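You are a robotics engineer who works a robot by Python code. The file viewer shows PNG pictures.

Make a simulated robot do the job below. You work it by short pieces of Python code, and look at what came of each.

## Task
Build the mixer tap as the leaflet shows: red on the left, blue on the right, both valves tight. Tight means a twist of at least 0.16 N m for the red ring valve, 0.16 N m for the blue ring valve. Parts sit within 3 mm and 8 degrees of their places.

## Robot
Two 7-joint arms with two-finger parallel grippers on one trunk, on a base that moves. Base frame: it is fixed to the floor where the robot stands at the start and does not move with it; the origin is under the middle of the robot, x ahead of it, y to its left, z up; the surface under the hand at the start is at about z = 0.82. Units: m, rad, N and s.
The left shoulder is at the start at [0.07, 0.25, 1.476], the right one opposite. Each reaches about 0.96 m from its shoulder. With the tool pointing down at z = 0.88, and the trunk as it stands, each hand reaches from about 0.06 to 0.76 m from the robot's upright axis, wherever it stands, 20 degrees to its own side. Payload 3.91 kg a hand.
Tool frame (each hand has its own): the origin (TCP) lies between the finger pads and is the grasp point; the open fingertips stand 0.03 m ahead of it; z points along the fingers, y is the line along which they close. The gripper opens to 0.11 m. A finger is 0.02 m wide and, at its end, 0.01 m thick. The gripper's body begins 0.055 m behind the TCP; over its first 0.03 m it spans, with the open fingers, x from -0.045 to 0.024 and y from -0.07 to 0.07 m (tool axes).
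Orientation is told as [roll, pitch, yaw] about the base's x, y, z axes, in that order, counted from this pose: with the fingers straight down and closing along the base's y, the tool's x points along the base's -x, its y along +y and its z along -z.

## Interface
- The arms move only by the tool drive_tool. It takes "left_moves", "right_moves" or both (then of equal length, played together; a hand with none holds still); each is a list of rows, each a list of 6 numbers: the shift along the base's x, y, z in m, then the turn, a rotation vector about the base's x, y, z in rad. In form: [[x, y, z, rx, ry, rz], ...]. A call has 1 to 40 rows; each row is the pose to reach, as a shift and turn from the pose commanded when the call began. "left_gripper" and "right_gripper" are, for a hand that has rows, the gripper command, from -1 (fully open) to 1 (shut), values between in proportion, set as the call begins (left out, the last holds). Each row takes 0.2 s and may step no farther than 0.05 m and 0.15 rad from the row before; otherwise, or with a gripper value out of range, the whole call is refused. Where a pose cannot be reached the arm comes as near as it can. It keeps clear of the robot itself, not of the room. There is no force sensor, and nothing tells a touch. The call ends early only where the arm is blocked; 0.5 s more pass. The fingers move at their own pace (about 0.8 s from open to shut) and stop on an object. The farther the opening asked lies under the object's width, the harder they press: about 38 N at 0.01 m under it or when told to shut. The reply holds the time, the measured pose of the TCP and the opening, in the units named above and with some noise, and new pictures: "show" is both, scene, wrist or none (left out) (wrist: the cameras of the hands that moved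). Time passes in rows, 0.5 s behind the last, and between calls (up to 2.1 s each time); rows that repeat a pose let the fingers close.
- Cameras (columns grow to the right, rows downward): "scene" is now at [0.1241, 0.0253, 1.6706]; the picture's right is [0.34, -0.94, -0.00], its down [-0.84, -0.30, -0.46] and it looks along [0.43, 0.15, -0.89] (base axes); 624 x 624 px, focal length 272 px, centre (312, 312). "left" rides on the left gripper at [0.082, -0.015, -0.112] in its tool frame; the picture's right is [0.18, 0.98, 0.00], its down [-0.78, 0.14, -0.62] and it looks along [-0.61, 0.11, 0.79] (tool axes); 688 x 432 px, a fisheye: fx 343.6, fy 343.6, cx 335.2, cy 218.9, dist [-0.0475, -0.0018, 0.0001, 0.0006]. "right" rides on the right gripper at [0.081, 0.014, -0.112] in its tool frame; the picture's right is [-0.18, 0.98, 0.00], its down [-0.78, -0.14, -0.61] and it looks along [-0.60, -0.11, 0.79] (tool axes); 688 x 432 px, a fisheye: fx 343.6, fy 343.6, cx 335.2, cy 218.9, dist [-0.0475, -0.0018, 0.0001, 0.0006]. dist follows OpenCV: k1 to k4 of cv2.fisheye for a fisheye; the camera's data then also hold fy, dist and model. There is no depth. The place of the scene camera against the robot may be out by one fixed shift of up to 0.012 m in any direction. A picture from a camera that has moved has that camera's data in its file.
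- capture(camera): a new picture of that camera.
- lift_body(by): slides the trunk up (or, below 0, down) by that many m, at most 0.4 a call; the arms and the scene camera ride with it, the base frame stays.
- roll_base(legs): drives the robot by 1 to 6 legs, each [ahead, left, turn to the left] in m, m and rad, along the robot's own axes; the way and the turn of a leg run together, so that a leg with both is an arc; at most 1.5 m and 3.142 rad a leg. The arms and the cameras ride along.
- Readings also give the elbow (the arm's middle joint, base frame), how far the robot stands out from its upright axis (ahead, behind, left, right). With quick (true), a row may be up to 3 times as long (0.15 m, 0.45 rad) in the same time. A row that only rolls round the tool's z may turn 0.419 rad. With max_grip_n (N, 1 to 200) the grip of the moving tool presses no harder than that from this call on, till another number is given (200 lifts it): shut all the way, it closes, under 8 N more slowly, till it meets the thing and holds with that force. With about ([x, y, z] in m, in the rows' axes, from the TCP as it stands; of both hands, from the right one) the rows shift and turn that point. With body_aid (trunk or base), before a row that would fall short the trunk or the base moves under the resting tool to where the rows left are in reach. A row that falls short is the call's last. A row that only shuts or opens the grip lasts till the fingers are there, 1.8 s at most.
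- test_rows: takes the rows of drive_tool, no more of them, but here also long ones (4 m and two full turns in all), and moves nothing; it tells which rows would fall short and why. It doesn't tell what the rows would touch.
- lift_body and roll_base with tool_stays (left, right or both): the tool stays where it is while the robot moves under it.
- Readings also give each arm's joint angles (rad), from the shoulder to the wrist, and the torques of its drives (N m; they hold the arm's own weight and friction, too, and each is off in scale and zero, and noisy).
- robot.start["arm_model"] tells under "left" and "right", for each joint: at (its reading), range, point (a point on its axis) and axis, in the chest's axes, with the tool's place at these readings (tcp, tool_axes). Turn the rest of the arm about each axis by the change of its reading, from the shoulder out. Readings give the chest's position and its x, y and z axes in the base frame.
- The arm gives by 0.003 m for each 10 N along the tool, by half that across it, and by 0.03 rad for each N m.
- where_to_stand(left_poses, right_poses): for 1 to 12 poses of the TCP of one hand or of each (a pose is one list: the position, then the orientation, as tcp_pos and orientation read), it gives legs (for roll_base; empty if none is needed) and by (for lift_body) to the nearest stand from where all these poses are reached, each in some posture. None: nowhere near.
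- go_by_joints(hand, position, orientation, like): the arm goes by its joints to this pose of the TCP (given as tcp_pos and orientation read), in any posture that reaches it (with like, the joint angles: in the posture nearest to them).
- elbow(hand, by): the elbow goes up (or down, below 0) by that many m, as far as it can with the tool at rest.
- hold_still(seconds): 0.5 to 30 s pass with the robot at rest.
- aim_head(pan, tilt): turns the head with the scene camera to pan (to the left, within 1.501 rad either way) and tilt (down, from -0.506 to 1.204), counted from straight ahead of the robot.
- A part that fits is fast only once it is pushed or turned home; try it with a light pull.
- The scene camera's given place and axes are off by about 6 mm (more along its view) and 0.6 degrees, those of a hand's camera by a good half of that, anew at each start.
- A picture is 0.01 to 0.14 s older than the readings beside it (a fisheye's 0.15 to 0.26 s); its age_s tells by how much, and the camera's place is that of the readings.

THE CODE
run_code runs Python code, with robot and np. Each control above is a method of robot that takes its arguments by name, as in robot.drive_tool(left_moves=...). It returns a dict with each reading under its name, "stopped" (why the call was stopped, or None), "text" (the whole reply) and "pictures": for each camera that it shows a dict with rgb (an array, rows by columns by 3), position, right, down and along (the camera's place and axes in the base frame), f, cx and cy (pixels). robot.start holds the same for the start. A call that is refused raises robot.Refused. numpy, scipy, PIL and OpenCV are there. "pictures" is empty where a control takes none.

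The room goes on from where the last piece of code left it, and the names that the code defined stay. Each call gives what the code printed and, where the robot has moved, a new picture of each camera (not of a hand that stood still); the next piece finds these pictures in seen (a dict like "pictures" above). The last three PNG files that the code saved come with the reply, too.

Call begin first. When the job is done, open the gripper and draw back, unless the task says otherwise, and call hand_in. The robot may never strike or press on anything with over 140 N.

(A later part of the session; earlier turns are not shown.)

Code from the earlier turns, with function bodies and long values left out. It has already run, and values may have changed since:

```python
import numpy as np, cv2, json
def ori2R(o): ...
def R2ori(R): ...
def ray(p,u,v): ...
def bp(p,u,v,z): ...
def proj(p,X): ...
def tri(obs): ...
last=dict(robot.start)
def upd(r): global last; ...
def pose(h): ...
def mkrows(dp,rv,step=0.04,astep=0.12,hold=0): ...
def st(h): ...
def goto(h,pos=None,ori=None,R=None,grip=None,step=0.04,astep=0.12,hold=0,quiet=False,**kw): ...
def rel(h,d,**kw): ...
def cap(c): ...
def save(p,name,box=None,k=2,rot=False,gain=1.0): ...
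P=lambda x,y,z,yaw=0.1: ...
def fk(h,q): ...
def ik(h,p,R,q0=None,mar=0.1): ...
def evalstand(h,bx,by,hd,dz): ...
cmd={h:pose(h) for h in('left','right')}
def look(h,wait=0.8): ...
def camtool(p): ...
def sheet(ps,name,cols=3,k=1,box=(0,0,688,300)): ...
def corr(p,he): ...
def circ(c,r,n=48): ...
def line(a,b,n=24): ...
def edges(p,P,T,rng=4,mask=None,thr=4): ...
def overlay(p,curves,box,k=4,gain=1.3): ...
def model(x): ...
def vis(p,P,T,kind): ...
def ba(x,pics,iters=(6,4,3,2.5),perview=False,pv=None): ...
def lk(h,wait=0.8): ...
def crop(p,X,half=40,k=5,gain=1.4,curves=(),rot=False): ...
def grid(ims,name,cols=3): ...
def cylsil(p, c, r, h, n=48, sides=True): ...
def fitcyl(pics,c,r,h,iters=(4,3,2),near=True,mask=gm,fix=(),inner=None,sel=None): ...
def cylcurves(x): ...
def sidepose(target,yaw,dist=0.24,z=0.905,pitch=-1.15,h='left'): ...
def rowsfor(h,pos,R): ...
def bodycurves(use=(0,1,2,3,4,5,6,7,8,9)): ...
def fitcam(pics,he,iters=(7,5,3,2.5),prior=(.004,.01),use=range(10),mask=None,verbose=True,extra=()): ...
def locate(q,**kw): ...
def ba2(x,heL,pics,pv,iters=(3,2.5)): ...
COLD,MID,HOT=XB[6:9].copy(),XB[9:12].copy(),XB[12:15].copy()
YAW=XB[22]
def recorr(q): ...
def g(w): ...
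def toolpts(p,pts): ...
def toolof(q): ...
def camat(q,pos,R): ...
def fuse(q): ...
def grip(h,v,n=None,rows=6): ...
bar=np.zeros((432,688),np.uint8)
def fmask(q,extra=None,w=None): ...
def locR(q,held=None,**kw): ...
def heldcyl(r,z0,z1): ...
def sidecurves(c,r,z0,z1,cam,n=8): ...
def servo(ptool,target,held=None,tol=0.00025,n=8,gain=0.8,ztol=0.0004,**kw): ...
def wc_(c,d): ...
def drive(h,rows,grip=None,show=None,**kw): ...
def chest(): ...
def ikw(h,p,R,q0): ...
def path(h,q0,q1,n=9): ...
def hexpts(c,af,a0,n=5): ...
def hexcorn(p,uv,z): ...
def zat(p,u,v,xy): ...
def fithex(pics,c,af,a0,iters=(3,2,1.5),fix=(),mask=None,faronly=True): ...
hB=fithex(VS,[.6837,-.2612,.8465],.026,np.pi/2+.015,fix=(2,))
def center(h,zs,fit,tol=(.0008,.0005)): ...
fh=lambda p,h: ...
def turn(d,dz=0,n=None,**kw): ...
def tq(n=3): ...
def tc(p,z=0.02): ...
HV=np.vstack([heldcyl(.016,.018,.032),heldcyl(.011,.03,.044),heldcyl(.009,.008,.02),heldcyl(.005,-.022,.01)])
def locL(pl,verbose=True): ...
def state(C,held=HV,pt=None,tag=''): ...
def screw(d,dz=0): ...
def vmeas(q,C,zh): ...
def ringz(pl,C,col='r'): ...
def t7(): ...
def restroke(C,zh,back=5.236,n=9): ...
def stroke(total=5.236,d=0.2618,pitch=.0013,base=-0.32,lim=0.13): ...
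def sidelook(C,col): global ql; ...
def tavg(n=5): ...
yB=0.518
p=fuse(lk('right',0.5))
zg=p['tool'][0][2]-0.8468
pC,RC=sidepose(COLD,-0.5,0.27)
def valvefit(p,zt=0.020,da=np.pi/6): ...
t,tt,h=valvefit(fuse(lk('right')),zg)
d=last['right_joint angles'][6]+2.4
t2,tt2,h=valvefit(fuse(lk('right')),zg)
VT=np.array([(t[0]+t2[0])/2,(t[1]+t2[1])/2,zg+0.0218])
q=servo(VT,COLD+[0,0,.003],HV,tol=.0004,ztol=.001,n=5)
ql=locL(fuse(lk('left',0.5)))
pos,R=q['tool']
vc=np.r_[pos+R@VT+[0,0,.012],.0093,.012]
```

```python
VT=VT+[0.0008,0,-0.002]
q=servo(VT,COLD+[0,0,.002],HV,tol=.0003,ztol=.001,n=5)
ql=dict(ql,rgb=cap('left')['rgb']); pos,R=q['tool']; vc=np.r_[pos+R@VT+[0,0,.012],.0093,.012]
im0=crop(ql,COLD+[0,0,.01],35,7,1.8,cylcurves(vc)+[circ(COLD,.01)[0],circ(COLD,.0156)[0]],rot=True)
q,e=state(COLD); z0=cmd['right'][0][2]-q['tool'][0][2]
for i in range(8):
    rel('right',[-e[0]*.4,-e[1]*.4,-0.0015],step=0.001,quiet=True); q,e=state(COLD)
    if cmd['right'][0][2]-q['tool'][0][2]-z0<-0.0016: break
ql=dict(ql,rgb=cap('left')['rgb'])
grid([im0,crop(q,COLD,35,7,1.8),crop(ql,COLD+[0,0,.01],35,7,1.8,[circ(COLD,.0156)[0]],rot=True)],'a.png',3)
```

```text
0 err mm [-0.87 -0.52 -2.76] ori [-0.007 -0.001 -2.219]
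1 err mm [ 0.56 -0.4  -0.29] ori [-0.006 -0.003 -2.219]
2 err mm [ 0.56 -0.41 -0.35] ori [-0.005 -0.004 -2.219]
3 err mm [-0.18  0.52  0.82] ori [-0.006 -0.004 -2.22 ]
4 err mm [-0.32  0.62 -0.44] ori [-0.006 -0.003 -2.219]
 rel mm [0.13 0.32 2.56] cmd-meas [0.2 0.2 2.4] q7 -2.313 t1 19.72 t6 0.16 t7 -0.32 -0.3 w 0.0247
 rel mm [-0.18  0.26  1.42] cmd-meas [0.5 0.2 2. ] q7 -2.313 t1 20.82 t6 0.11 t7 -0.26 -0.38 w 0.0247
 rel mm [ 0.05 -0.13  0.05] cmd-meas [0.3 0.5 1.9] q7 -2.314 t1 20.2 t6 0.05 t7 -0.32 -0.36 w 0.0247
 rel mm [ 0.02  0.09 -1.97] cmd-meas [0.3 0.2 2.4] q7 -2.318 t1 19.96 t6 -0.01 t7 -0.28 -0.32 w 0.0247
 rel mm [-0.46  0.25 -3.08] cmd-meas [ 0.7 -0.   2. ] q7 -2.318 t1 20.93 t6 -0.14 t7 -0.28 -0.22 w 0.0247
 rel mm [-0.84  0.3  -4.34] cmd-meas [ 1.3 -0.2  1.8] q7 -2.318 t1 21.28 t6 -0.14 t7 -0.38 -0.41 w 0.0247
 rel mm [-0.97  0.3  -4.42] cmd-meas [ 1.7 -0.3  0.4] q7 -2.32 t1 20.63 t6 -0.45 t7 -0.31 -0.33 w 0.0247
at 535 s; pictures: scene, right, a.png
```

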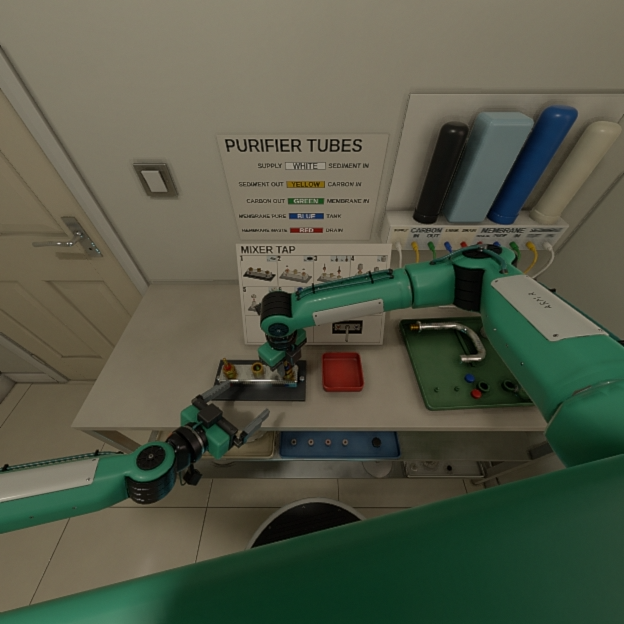

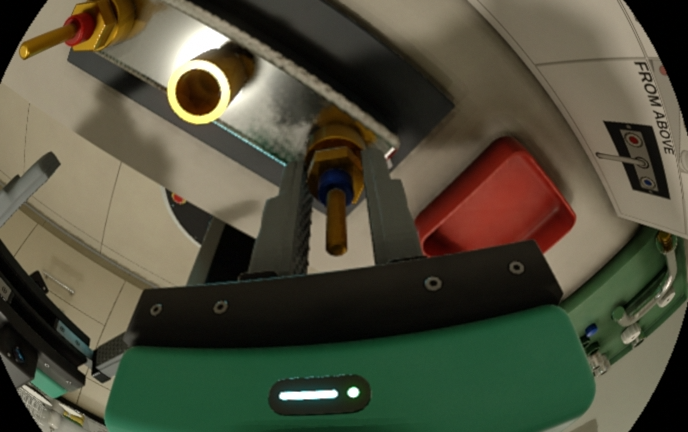

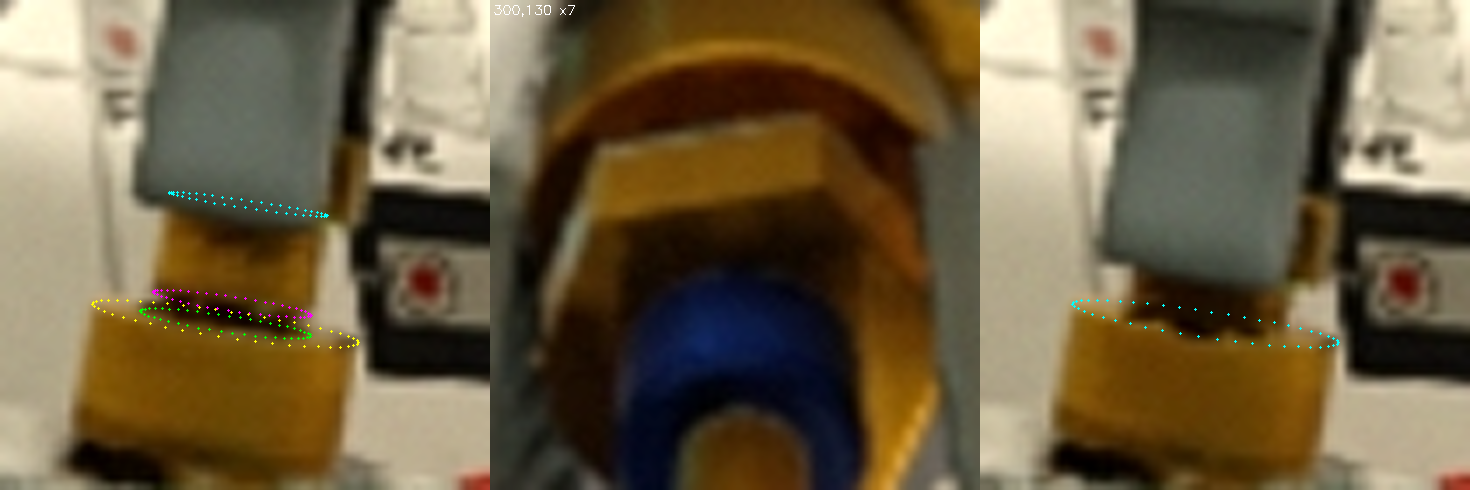

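```python
cmd['right']=(cmd['right'][0]-[0,0,0.0027],cmd['right'][1])
rel('right',[-0.001,0.0004,0],quiet=True)
q,e=state(COLD)
VT[:2]+= (q['tool'][1].T@(-e*[1,1,0]))[:2]*0.7; print(VT)
for k in range(2):
    done,stop=stroke(total=2.618,pitch=0.001); q,e=state(COLD); z=sidelook(COLD,'b')
    if stop: break
grid([crop(q,COLD,35,10,1.8),crop(ql,COLD+[0,0,.01],35,10,1.8,[circ(COLD,.0156)[0]],rot=True)],'a.png',2)
```

```text
rel mm [-0.96  0.3  -4.45] cmd-meas [ 0.7  0.  -2.3] q7 -2.318 t1 19.27 t6 0.09 t7 -0.35 -0.33 w 0.0247
[ 0.0007 -0.0004  0.0392]
[(-0.34, 24.7), (-0.27, 24.7), (-0.37, 24.7), (-0.33, 24.7), (-0.39, 24.7), (-0.21, 24.7), (-0.27, 24.7), (-0.32, 24.7), (-0.32, 24.7), (-0.26, 24.7)]
 rel mm [-0.05 -0.87 -4.89] cmd-meas [ 1.   1.1 -2.3] q7 0.202 t1 15.56 t6 -0.05 t7 -0.26 -0.23 w 0.0247
Traceback (most recent call last):
  File "code62", line 7, in <module>
    done,stop=stroke(total=2.618,pitch=0.001); q,e=state(COLD); z=sidelook(COLD,'b')
                                                                  ~~~~~~~~^^^^^^^^^^
  File "code54", line 20, in sidelook
    ql=dict(ql,rgb=cap('left')['rgb']); z=ringz(ql,C,col); print('ring',z,'q7',last['right_joint angles'][6],'elbow',last['right_elbow']); return z
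                                          ~~~~~^^^^^^^^^^
  File "code53", line 7, in ringz
    k=np.where(prof>0.5*prof.max())[0]; return round(zs[k[0]]*1000,2),round(zs[k[-1]]*1000,2)
                                                        ~^^^
IndexError: index 0 is out of bounds for axis 0 with size 0
at 546 s; pictures: scene, right
```

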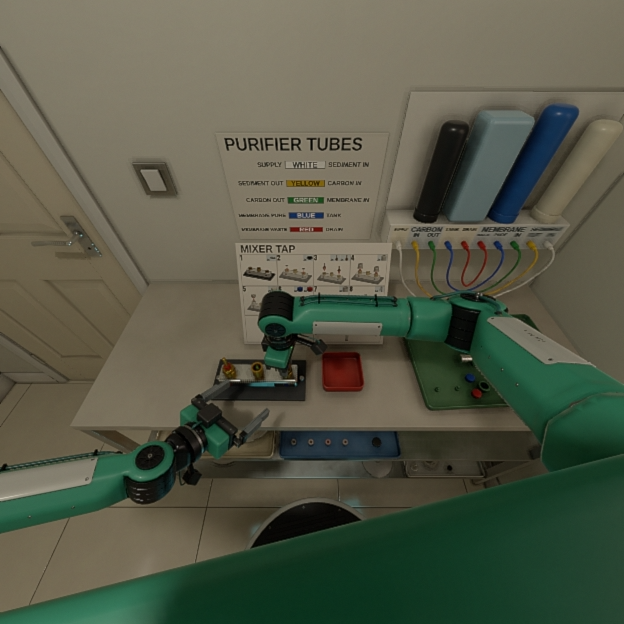

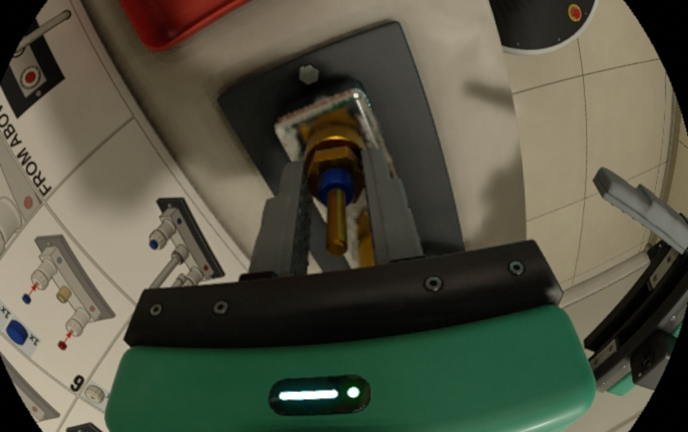

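```python
done,stop=stroke(total=2.618,pitch=0.001); q,e=state(COLD); z=sidelook(COLD,'b')
grid([crop(q,COLD,35,10,1.8),crop(ql,COLD+[0,0,.01],35,10,1.8,[circ(COLD,.0156)[0]],rot=True)],'a.png',2)
```

```text
[(-0.35, 24.7), (-0.32, 24.7), (-0.31, 24.7), (-0.27, 24.7), (-0.3, 24.7), (-0.4, 24.7), (-0.26, 24.7), (-0.3, 24.7), (-0.34, 24.7), (-0.27, 24.7)]
 rel mm [-0.1   0.12 -5.27] cmd-meas [ 0.7 -0.1 -2.3] q7 2.552 t1 16.0 t6 0.24 t7 -0.27 -0.27 w 0.0247
ring (np.float64(16.8), np.float64(25.5)) q7 2.552 elbow [0.3912, 0.1075, 1.0058]
at 554 s; pictures: scene, right, a.png
```

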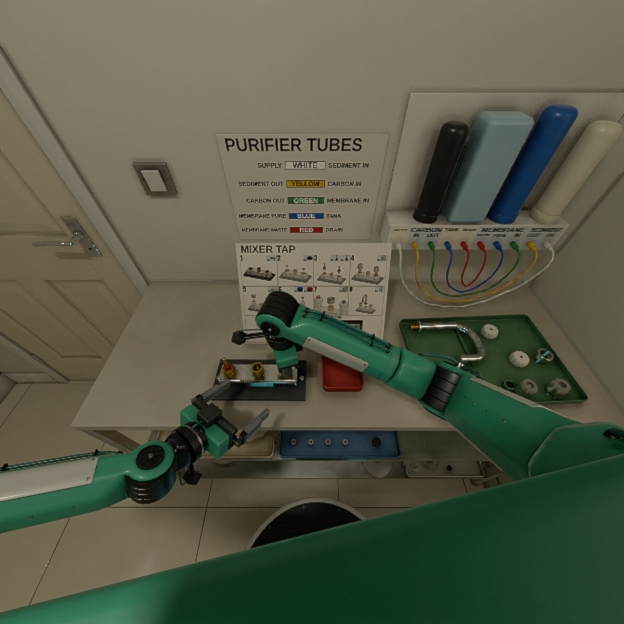

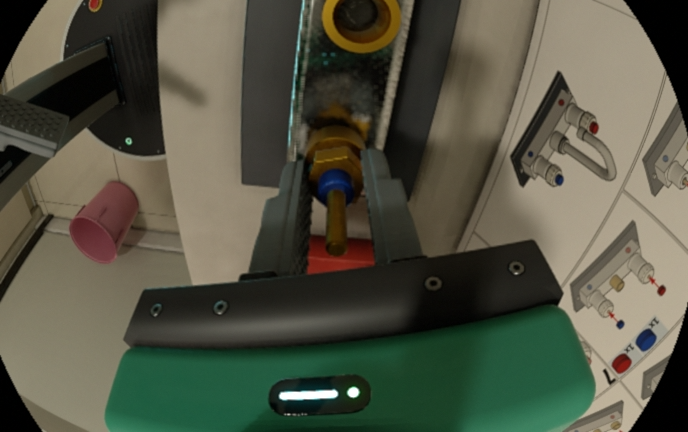

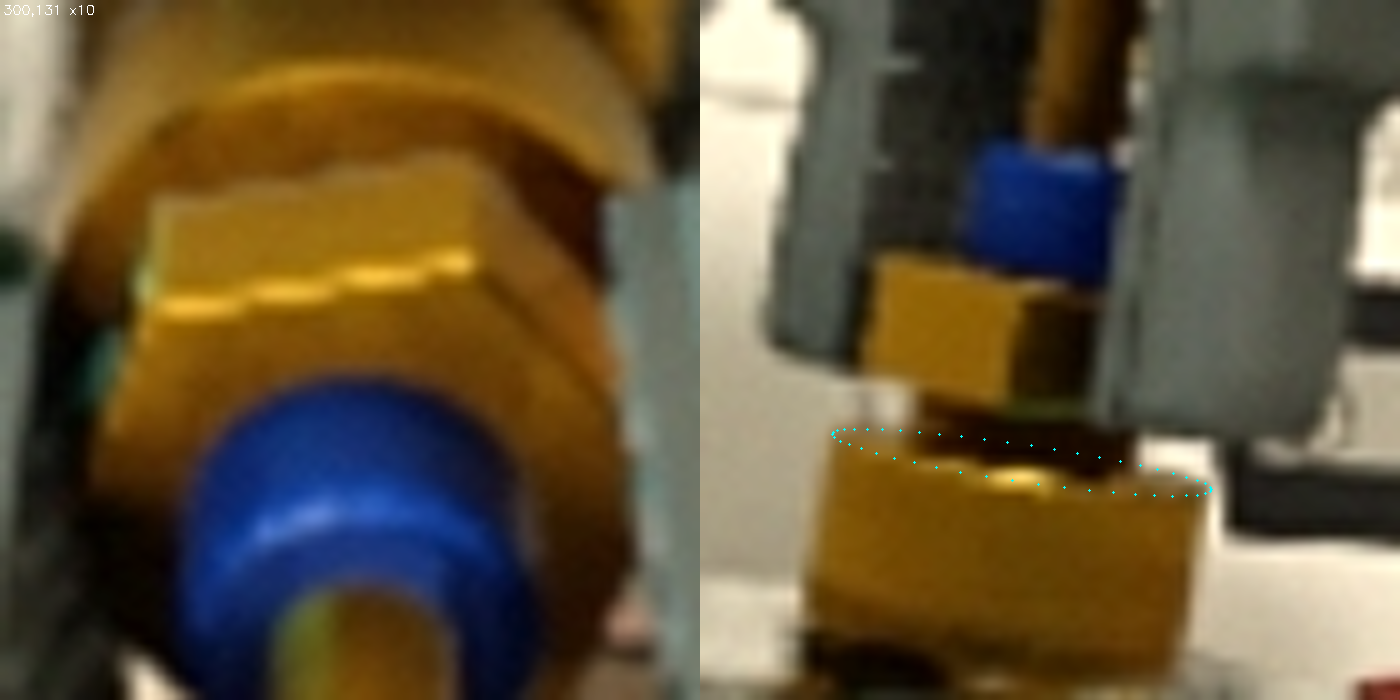

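```python
VT=np.array([0,-.0004,0.0418]); BIAS=np.array([.0006,.0003,-.0006])
zh=COLD[2]+z[1]/1000-0.0095
for k in range(4):
    zh=max(zh,COLD[2]+0.0135)
    restroke(COLD,zh,5.236); done,stop=stroke()
    try: z=sidelook(COLD,'b'); zh=COLD[2]+z[1]/1000-0.0095
    except IndexError: print('ring hidden')
    if stop or last['right_elbow'][2]<0.98: break
print(done,stop)
grid([crop(ql,COLD+[0,0,.01],35,10,1.8,[circ(COLD,.0156)[0]],rot=True)],'a.png',1)
```

```text
width 0.0421
width 0.0249
[(-0.27, 24.9), (-0.26, 24.9), (-0.29, 24.9), (-0.27, 24.9), (-0.39, 24.9), (-0.3, 25.0), (-0.34, 24.9), (-0.19, 24.9), (-0.34, 24.9), (-0.24, 24.9), (-0.25, 25.0), (-0.4, 24.9), (-0.44, 24.9), (-0.21, 24.9), (-0.29, 24.9), (-0.31, 25.0), (-0.26, 25.0), (-0.32, 24.9), (-0.22, 24.9), (-0.25, 24.9)]
ring (np.float64(15.7), np.float64(24.7)) q7 2.571 elbow [0.3951, 0.103, 1.0109]
width 0.0421
width 0.0251
[(-0.24, 25.2), (-0.23, 25.1), (-0.29, 25.1), (-0.32, 25.1), (-0.29, 25.1), (-0.26, 25.2), (-0.29, 25.2), (-0.44, 25.2), (-0.24, 25.2), (-0.29, 25.2), (-0.24, 25.2), (-0.43, 25.1), (-0.25, 25.2), (-0.31, 25.2), (-0.25, 25.2), (-0.38, 25.2), (-0.19, 25.2), (-0.27, 25.2), (-0.26, 25.2), (-0.34, 25.2)]
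ring (np.float64(14.4), np.float64(23.1)) q7 2.581 elbow [0.3998, 0.1027, 1.011]
width 0.0424
width 0.0249
[(-0.24, 24.9), (-0.22, 24.9), (-0.36, 24.9), (-0.34, 24.9), (-0.24, 24.9), (-0.29, 24.9), (-0.29, 25.0), (-0.25, 24.9), (-0.21, 24.9), (-0.32, 25.0), (-0.36, 24.9), (-0.3, 24.9), (-0.22, 25.0), (-0.23, 25.0), (-0.4, 25.0), (-0.29, 25.0), (-0.22, 25.0), (-0.26, 25.0), (-0.35, 25.0), (-0.29, 25.0)]
ring (np.float64(13.0), np.float64(21.9)) q7 2.587 elbow [0.3989, 0.1016, 1.0169]
width 0.0422
width 0.025
[(-0.39, 25.0), (-0.27, 25.0), (-0.31, 25.0), (-0.33, 25.0), (-0.39, 25.0), (-0.2, 25.0), (-0.27, 25.0), (-0.37, 25.0), (-0.31, 25.1), (-0.26, 25.0), (-0.3, 25.1), (-0.28, 25.1), (-0.32, 25.1), (-0.24, 25.1), (-0.19, 25.1), (-0.1, 25.9)]
ring (np.float64(12.4), np.float64(20.7)) q7 1.667 elbow [0.4433, 0.0883, 1.0604]
4.1888 True
at 652 s; pictures: scene, right, a.png
```

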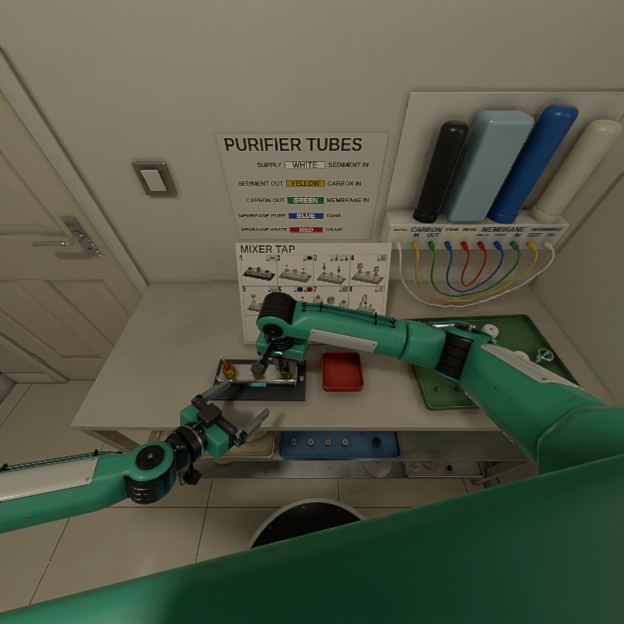

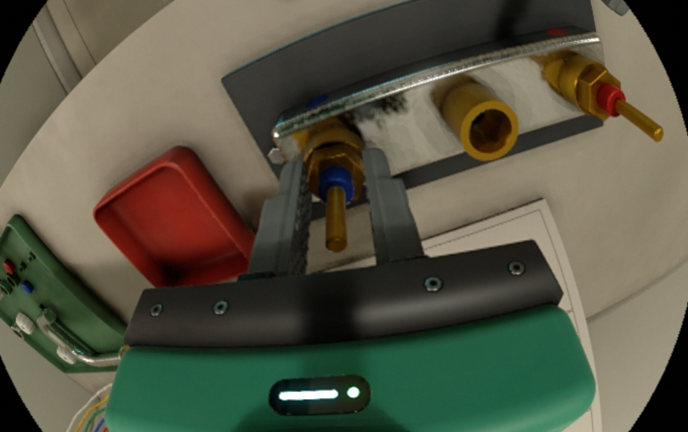

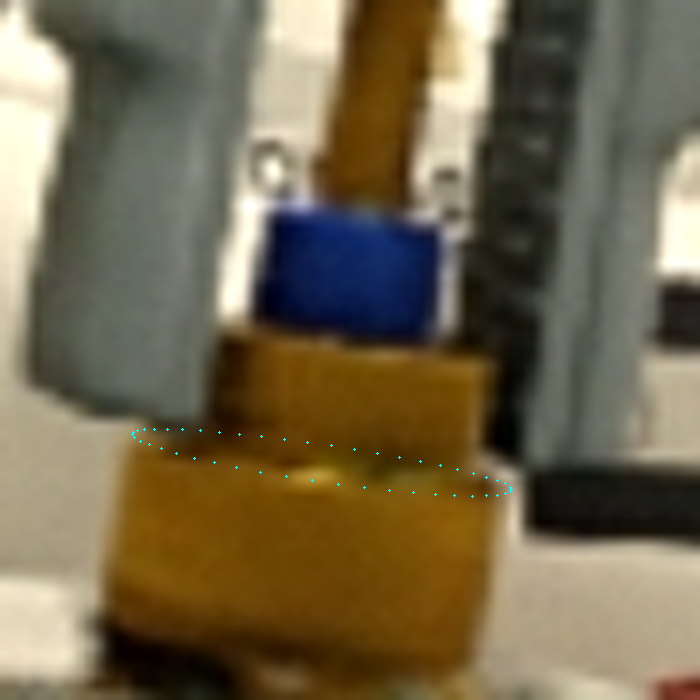

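```python
grip('right',g(0.04),rows=3); rel('right',[0,0,0.001],quiet=True); turn(0.13); turn(-0.06)
v,base=tavg(8); print('zero',v,base)
grip('right',1,16,7); print(tavg(4))
for i in range(9):
    screw(-0.03); a=t7(); v,m=tavg(5); print(i,a,v,round(m-base,3),'q7',last['right_joint angles'][6],'w',last['right_gripper_width'],'yaw',last['right_orientation'][2],round(R2ori(cmd['right'][1])[2],3))
    if m-base>0.315: break
sidelook(COLD,'b')
```

```text
width 0.0401
zero [-0.32 -0.42 -0.31 -0.24 -0.35 -0.25 -0.24 -0.29] -0.3025
width 0.0252
(array([-0.4 , -0.28, -0.28, -0.36]), -0.33)
0 0.03 [ 0.   -0.04  0.01 -0.14 -0.08] 0.253 q7 1.62 w 0.0253 yaw -0.076 -0.085
1 -0.01 [ 0.11  0.02  0.14 -0.04 -0.08] 0.333 q7 1.651 w 0.0253 yaw -0.108 -0.115
ring (np.float64(12.4), np.float64(20.8)) q7 1.651 elbow [0.4422, 0.087, 1.0575]
at 669 s; pictures: scene
```

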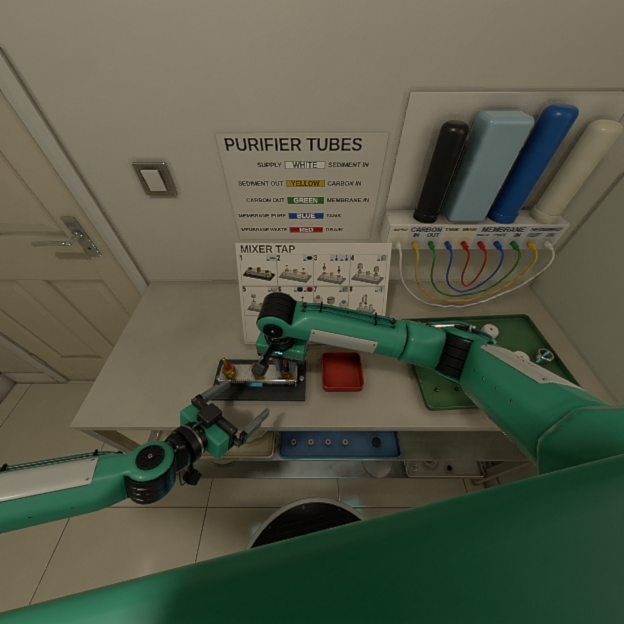

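```python
base=-0.312
v,m=tavg(10); print(v,round(m-base,3))
for i in range(4):
    if m-base>0.315 and i>0: break
    screw(-0.03); a=t7(); v,m=tavg(10); print(i,a,v,round(m-base,3),'q7',last['right_joint angles'][6],'w',last['right_gripper_width'])
grip('right',g(0.042),rows=3); print(tavg(6))
rel('right',[0,0,0.085],step=0.02,quiet=True)
goto('right',[0.46,0.50,1.0],[0,0,YAW],quiet=True,grip=g(0.08))
pv_=locR(fuse(lk('right'))); print('cmd-meas',(cmd['right'][0]-pv_['tool'][0])*1000)
ql=dict(ql,rgb=cap('left')['rgb']); save(ql,'a.png',box=(250,0,600,230),k=4,rot=True,gain=1.5)
```

```text
[-0.01 -0.07 -0.14 -0.06 -0.16 -0.1  -0.17 -0.14 -0.17 -0.18] 0.192
0 -0.01 [ 0.01  0.07  0.14 -0.06 -0.01 -0.01  0.08 -0.03  0.12 -0.01] 0.342 q7 1.676 w 0.0254
width 0.0422
(array([-0.28, -0.28, -0.17, -0.36, -0.29, -0.24]), -0.27)
cam [ 0.23 -0.4  -0.2   0.04  0.14  0.32] [(236, 0.16)]
cmd-meas [ 0.6901 -0.3621  0.7245]
at 687 s; pictures: scene, right, a.png
```

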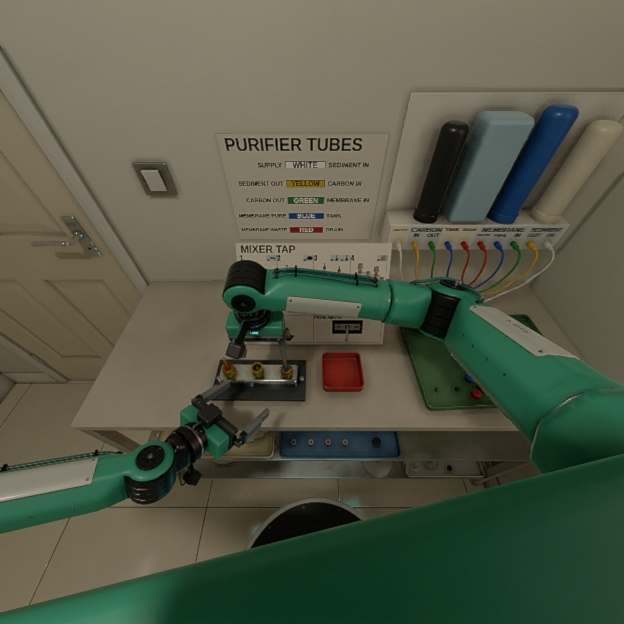

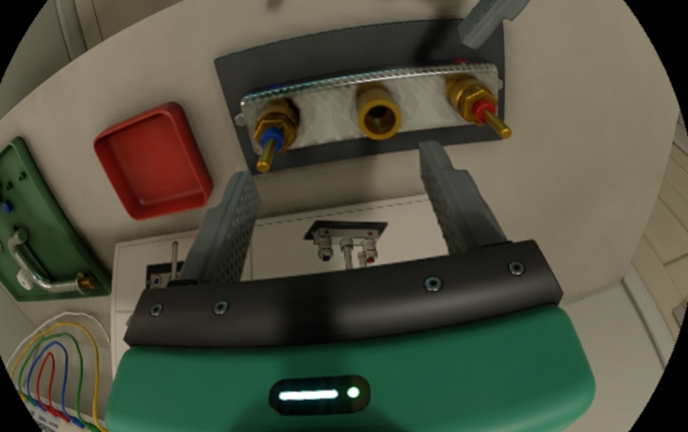

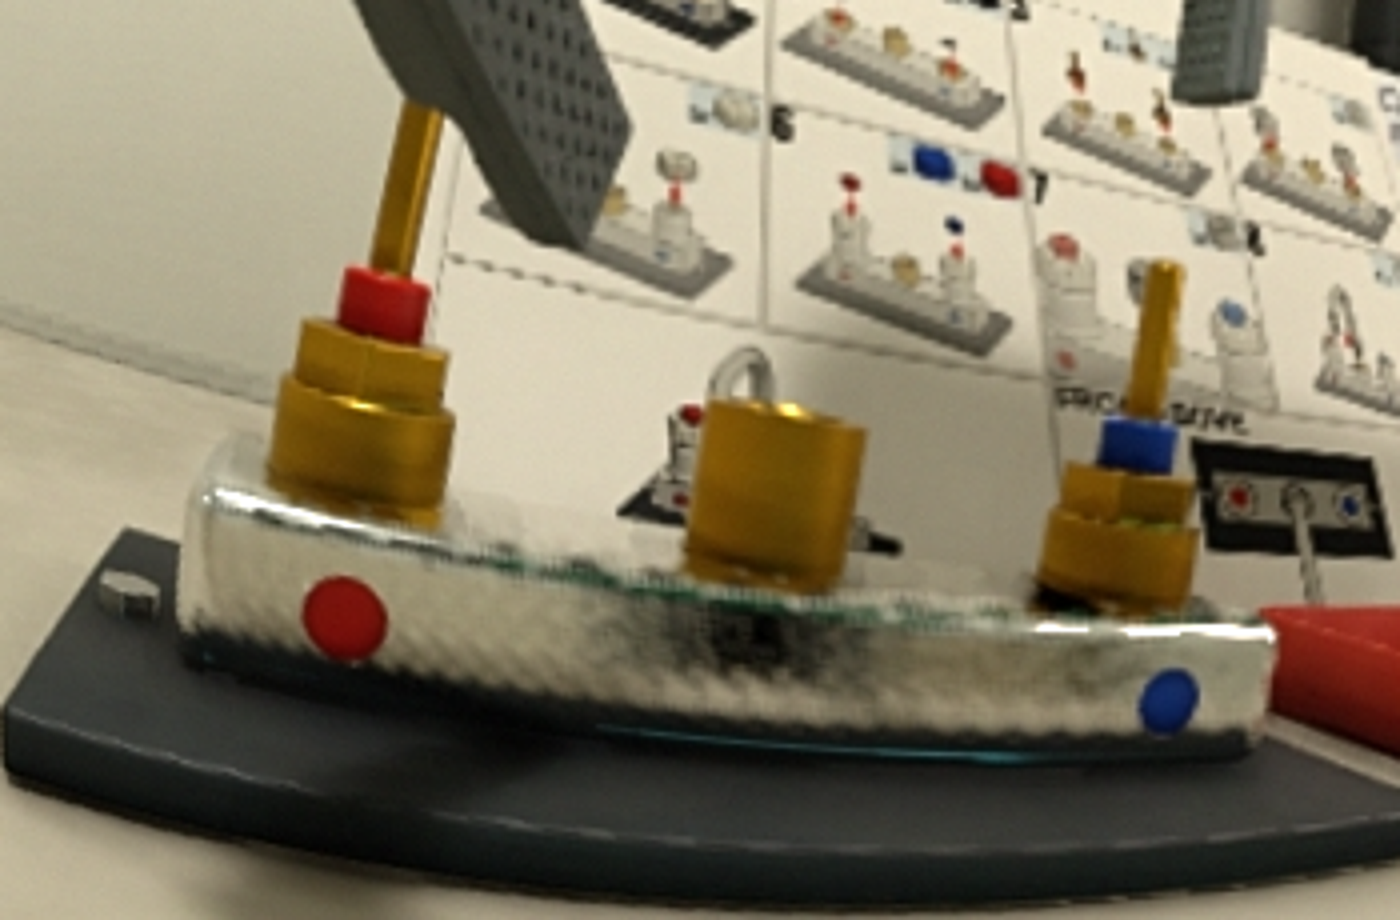

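```python
goto('right',[0.49,0.15,1.0],quiet=True)
CV=[]
for pos,o in [((.50,-.21,.95),(0,0,.1)),((.52,-.22,.95),(0,0,-1.1)),((.53,-.20,.95),(0,0,1.2)),((.48,-.20,.95),(0,-0.45,.1)),((.60,-.21,.95),(0,0,.1)),((.68,-.16,.96),(0,0,.1)),((.63,-.17,.96),(0,0,-1.1))]:
    r=goto('right',pos,o,quiet=True); print(last['right_elbow'],last['right_joint angles'])
    if r['stopped']: break
    CV.append(fuse(lk('right')))
sheet(CV[:6],'a.png',cols=2,k=1.35,box=(0,0,688,280))
```

```text
[0.2076, -0.2852, 1.3569] [0.705, 1.782, -1.335, 1.798, 1.606, -0.935, 0.222]
[0.2177, -0.2887, 1.3465] [0.754, 1.738, -1.353, 1.723, 1.621, -0.97, 1.382]
[0.2248, -0.2839, 1.3379] [0.82, 1.7, -1.382, 1.737, 1.573, -1.007, -0.862]
[0.156, -0.2865, 1.3898] [0.85, 1.922, -1.672, 1.997, 1.065, -0.356, 0.649]
[0.2693, -0.2751, 1.299] [0.848, 1.553, -1.295, 1.513, 1.587, -1.122, 0.152]
[0.3319, -0.24, 1.2542] [0.941, 1.344, -1.208, 1.346, 1.496, -1.292, 0.185]
[0.2917, -0.265, 1.2777] [0.833, 1.473, -1.185, 1.51, 1.522, -1.211, 1.429]
at 714 s; pictures: scene, right, a.png
```

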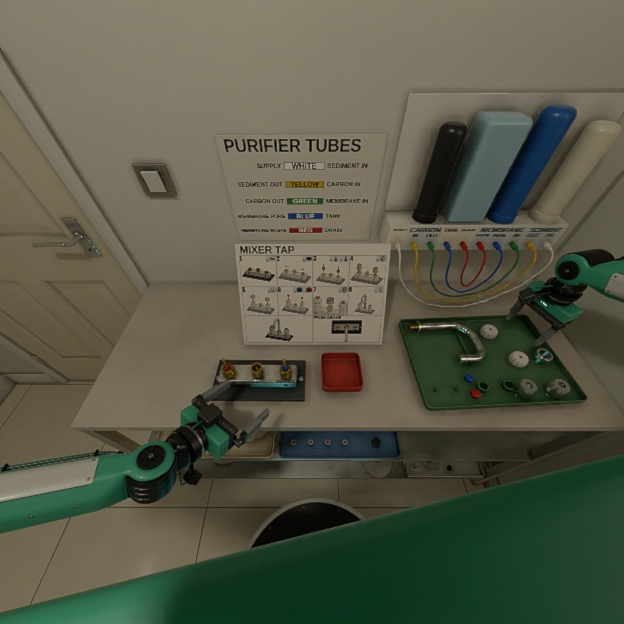

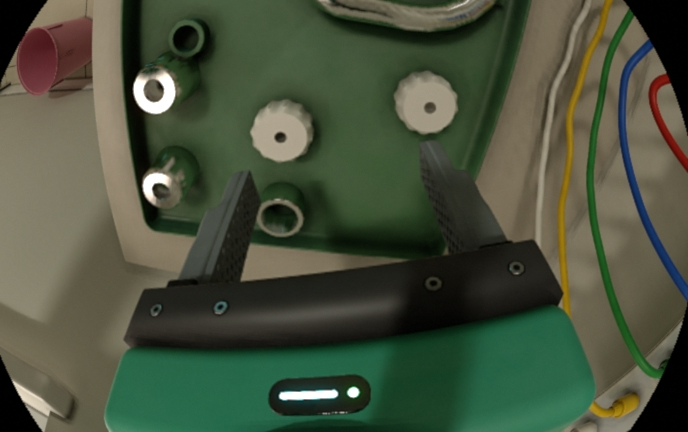

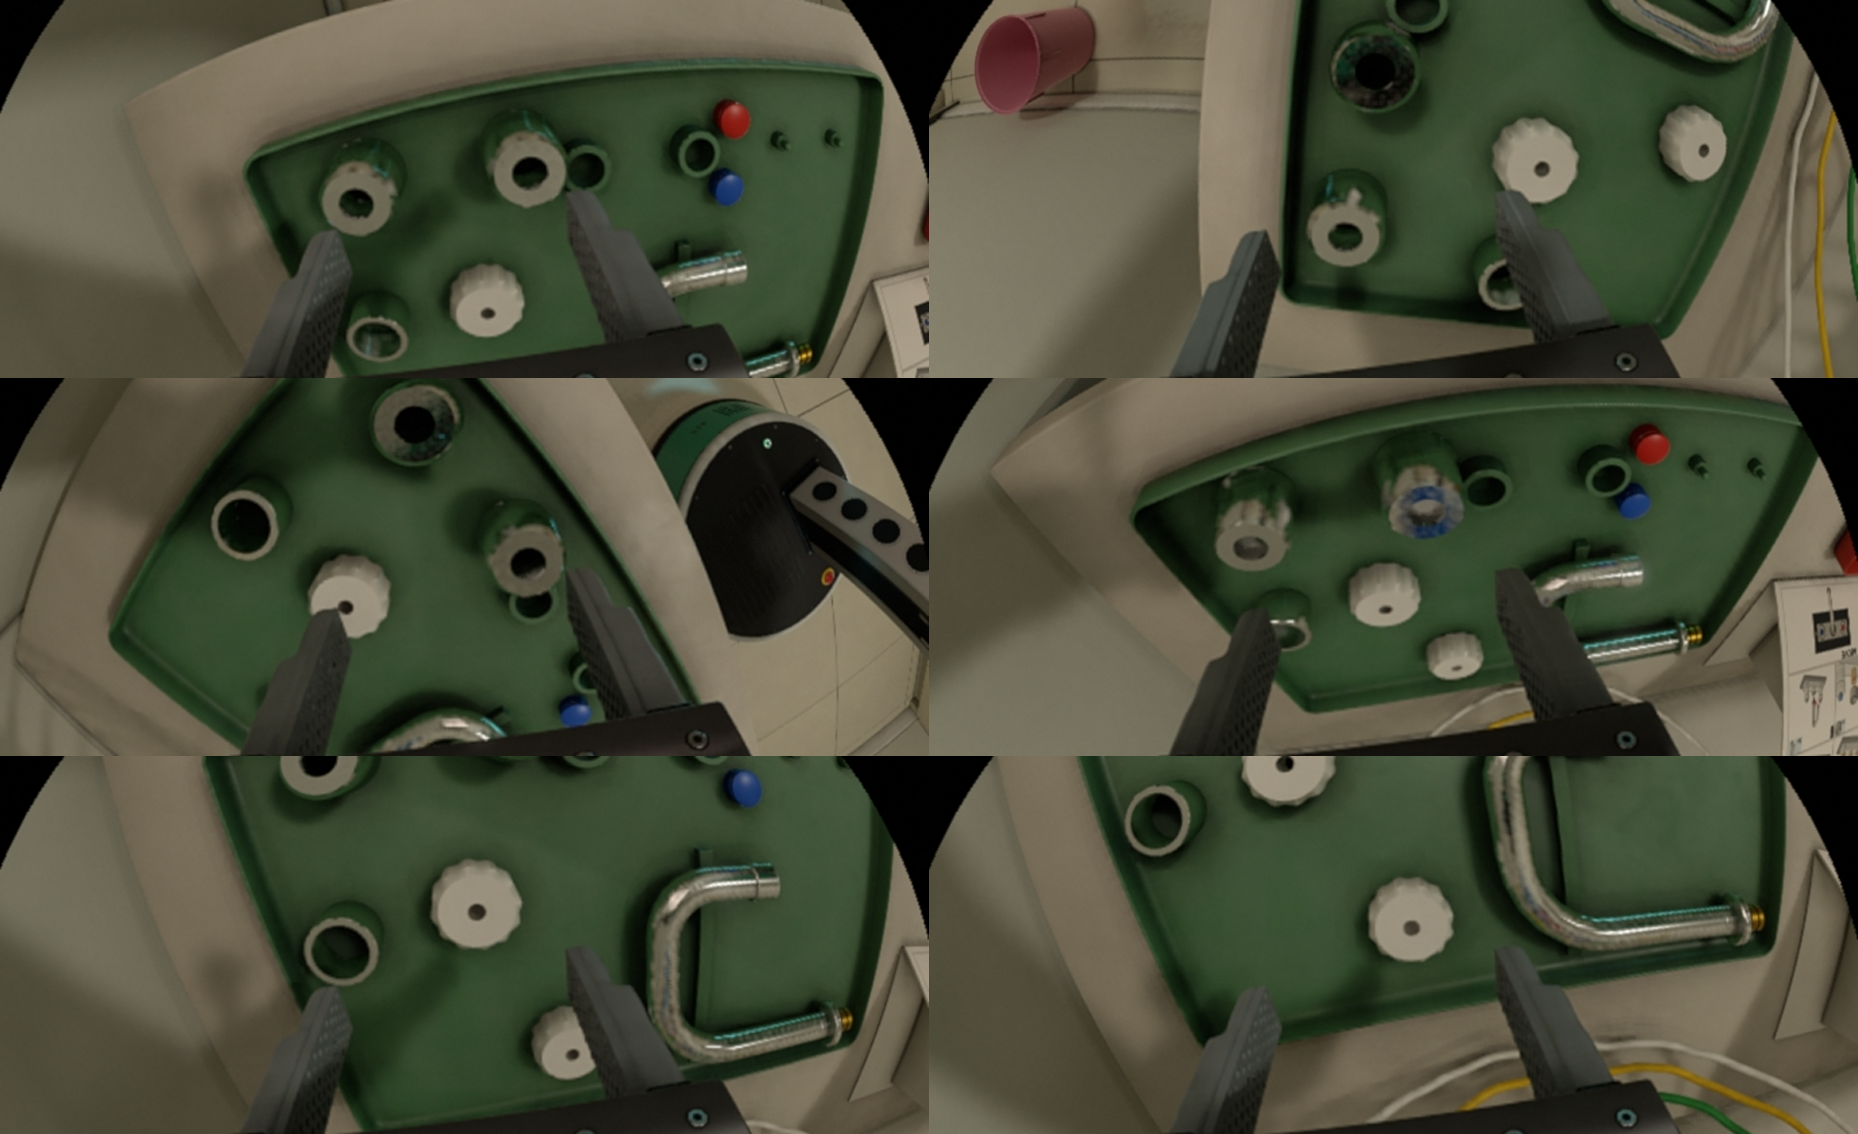

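```python
def uv(i,x,y): return (CV[i],(x-(i%2)*929)/1.35,(y-(i//2)*378)/1.35)
cA,e=tri([uv(0,356,203),uv(1,1345,236),uv(2,413,424),(CV[6],161,188)]);print(cA,e)
cB,e=tri([uv(0,530,172),uv(1,1374,70),uv(2,528,562),(CV[6],153,90)]);print(cB,e)
hA,e=tri([uv(0,488,313),uv(1,1542,169),uv(4,477,912),(CV[6],280,137)]);print(hA,e)
hC,e=tri([uv(1,1704,150),uv(4,573,1055),uv(5,1411,928),(CV[6],430,107)]);print(hC,e)
co,e=tri([uv(0,377,339),uv(2,245,524),uv(4,341,952),(CV[6],280,219)]);print(co,e)
def fc(ids,c,r,inner,h=.02):
    ps=[CV[i] for i in ids]; return fitcyl(ps,c,r,h,near=False,inner=inner,mask=fmask(ps[0]),iters=(3,2,2))
covA=fc([0,1,2,6],cA,.018,.0085); covB=fc([0,1,2,6],cB,.018,.0085); hanA=fc([0,1,4,6],hA,.022,.004); hanB=fc([1,5,6],hC,.022,.004); col=fc([0,2,4,5,6],co,.0195,.016)
def cc(x,h): return [circ(x[:3],x[3])[0],circ(x[:3],x[5])[0],circ(x[:3]-[0,0,h],x[3])[0]]
grid([crop(CV[i],x[:3]-[0,0,.01],50,4,1.8,cc(x,x[2]-.8245)) for i,x in [(0,covA),(3,covB),(2,covA),(1,covB),(3,hanA),(5,hanB),(4,col),(6,col)]],'a.png',4)
```

```text
[ 0.5125 -0.2587  0.8619] [array([ 0. , -0.2]), array([ 0.8, -0.9]), array([ 1.2, -0.4]), array([0.2, 1.3])]
[ 0.5027 -0.1754  0.8628] [array([-0.7, -0.1]), array([0.6, 0.7]), array([0.7, 0.3]), array([ 0. , -0.5])]
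[ 0.5982 -0.1974  0.85  ] [array([-0.8,  0.4]), array([ 0.3, -0.2]), array([ 0.4, -0.5]), array([ 0. , -0.2])]
[ 0.691  -0.1442  0.8503] [array([-0.2,  0.5]), array([-0.1, -0.6]), array([1.3, 0.6]), array([-0.3,  0.4])]
[ 0.6126 -0.2674  0.8516] [array([-0.6,  0.3]), array([-1.5,  0.8]), array([ 0.1, -0.4]), array([-0.7, -1.5])]
fit mm [ 512.36 -258.78  863.81   17.13   20.      8.27] res [(69, 0.34), (74, 0.41), (77, 0.38), (73, 0.31)]
fit mm [ 502.93 -175.37  863.47   17.18   20.      8.32] res [(74, 0.2), (74, 0.57), (62, 0.6), (74, 0.36)]
fit mm [ 598.12 -197.61  849.6    19.87   20.      4.09] res [(72, 0.45), (59, 0.17), (72, 0.45), (74, 0.27)]
fit mm [ 691.03 -144.52  849.33   19.97   20.      4.13] res [(73, 0.41), (68, 0.68), (72, 0.34)]
fit mm [ 612.25 -267.32  853.06   19.09   20.     15.15] res [(40, 0.4), (74, 0.21), (67, 0.55), (75, 0.11), (55, 0.14)]
at 714 s; pictures: a.png
```

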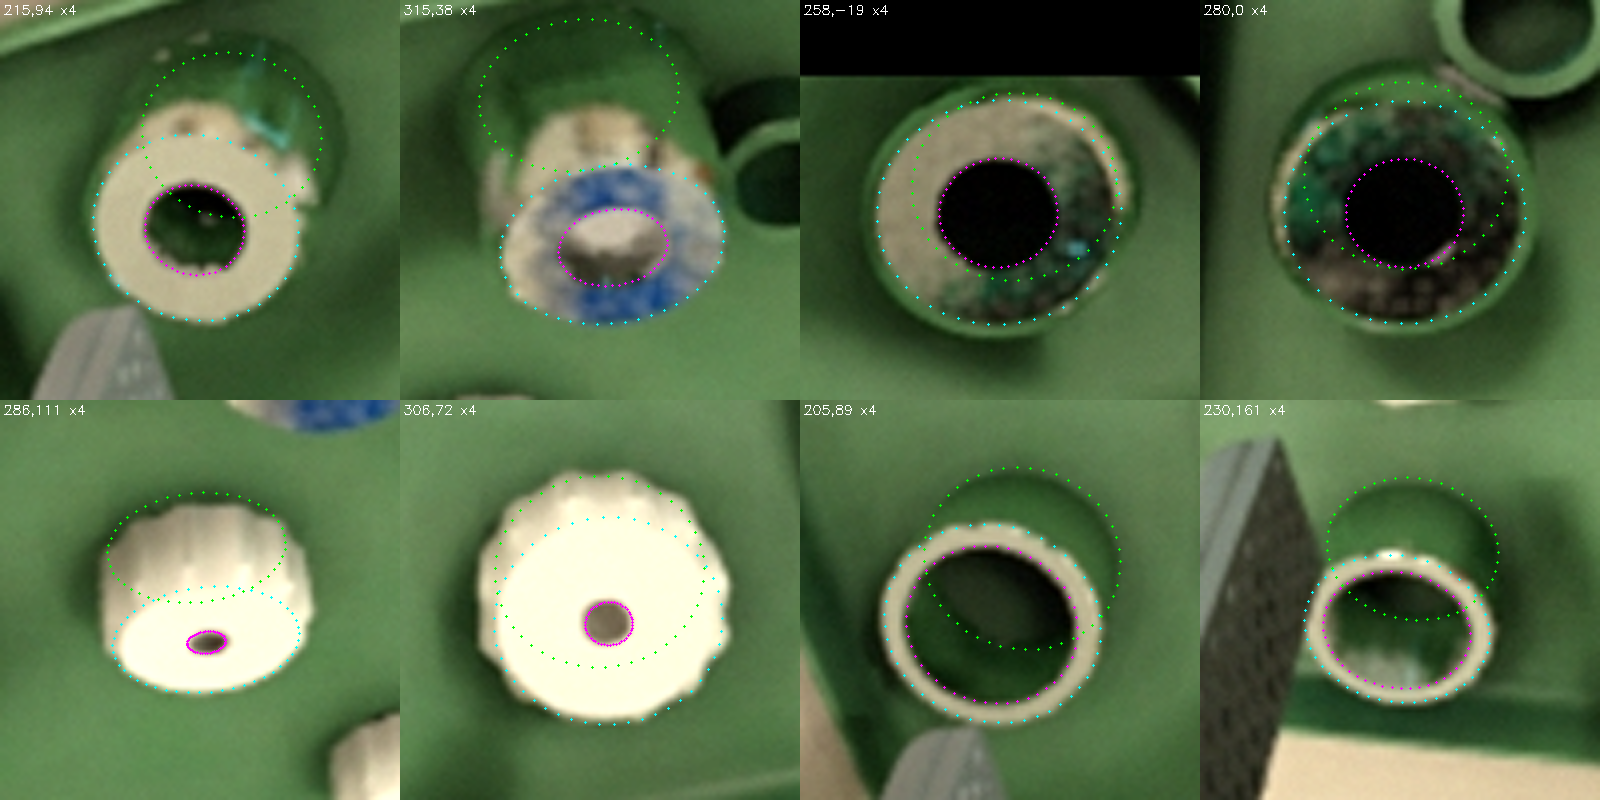

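```python
goto('right',[covB[0],covB[1],0.95],[0,0,YAW],quiet=True,grip=g(0.056))
goto('right',[covB[0],covB[1],0.905],step=0.015,quiet=True)
def ftop(x0): return lambda p,h: fitcyl([p],np.r_[h[:2],x0[2]],x0[3],.02,near=False,inner=x0[5],fix=(2,3,4),mask=fmask(p),iters=(3,2,2))
p,h=center(covB.copy(),[0.89,0.8745,0.8745,0.8745,0.8745],ftop(covB))
im0=crop(p,h[:3],70,5,1.8,cc(h,.039))
grip('right',1,12,7); pg=fuse(lk('right',0.5)); zg=pg['tool'][0][2]-covB[2]; print(zg)
grid([im0,crop(pg,h[:3],70,5,1.8)],'a.png',2)
```

```text
fit mm [ 503.36 -175.89  863.47   17.18   20.      8.66] res [(76, 0.18)]
offset tool [0.42 0.38] z 0.9032 ori [ 0.001 -0.003  0.089]
fit mm [ 502.51 -176.01  863.47   17.18   20.      8.69] res [(71, 0.18)]
offset tool [ 0.12 -0.53] z 0.8885 ori [ 0.001 -0.002  0.09 ]
fit mm [ 502.37 -175.85  863.47   17.18   20.      8.75] res [(67, 0.17)]
offset tool [-0.07 -0.31] z 0.873 ori [ 0.001 -0.003  0.09 ]
width 0.0391
0.009038621857555107
at 725 s; pictures: scene, right, a.png
```

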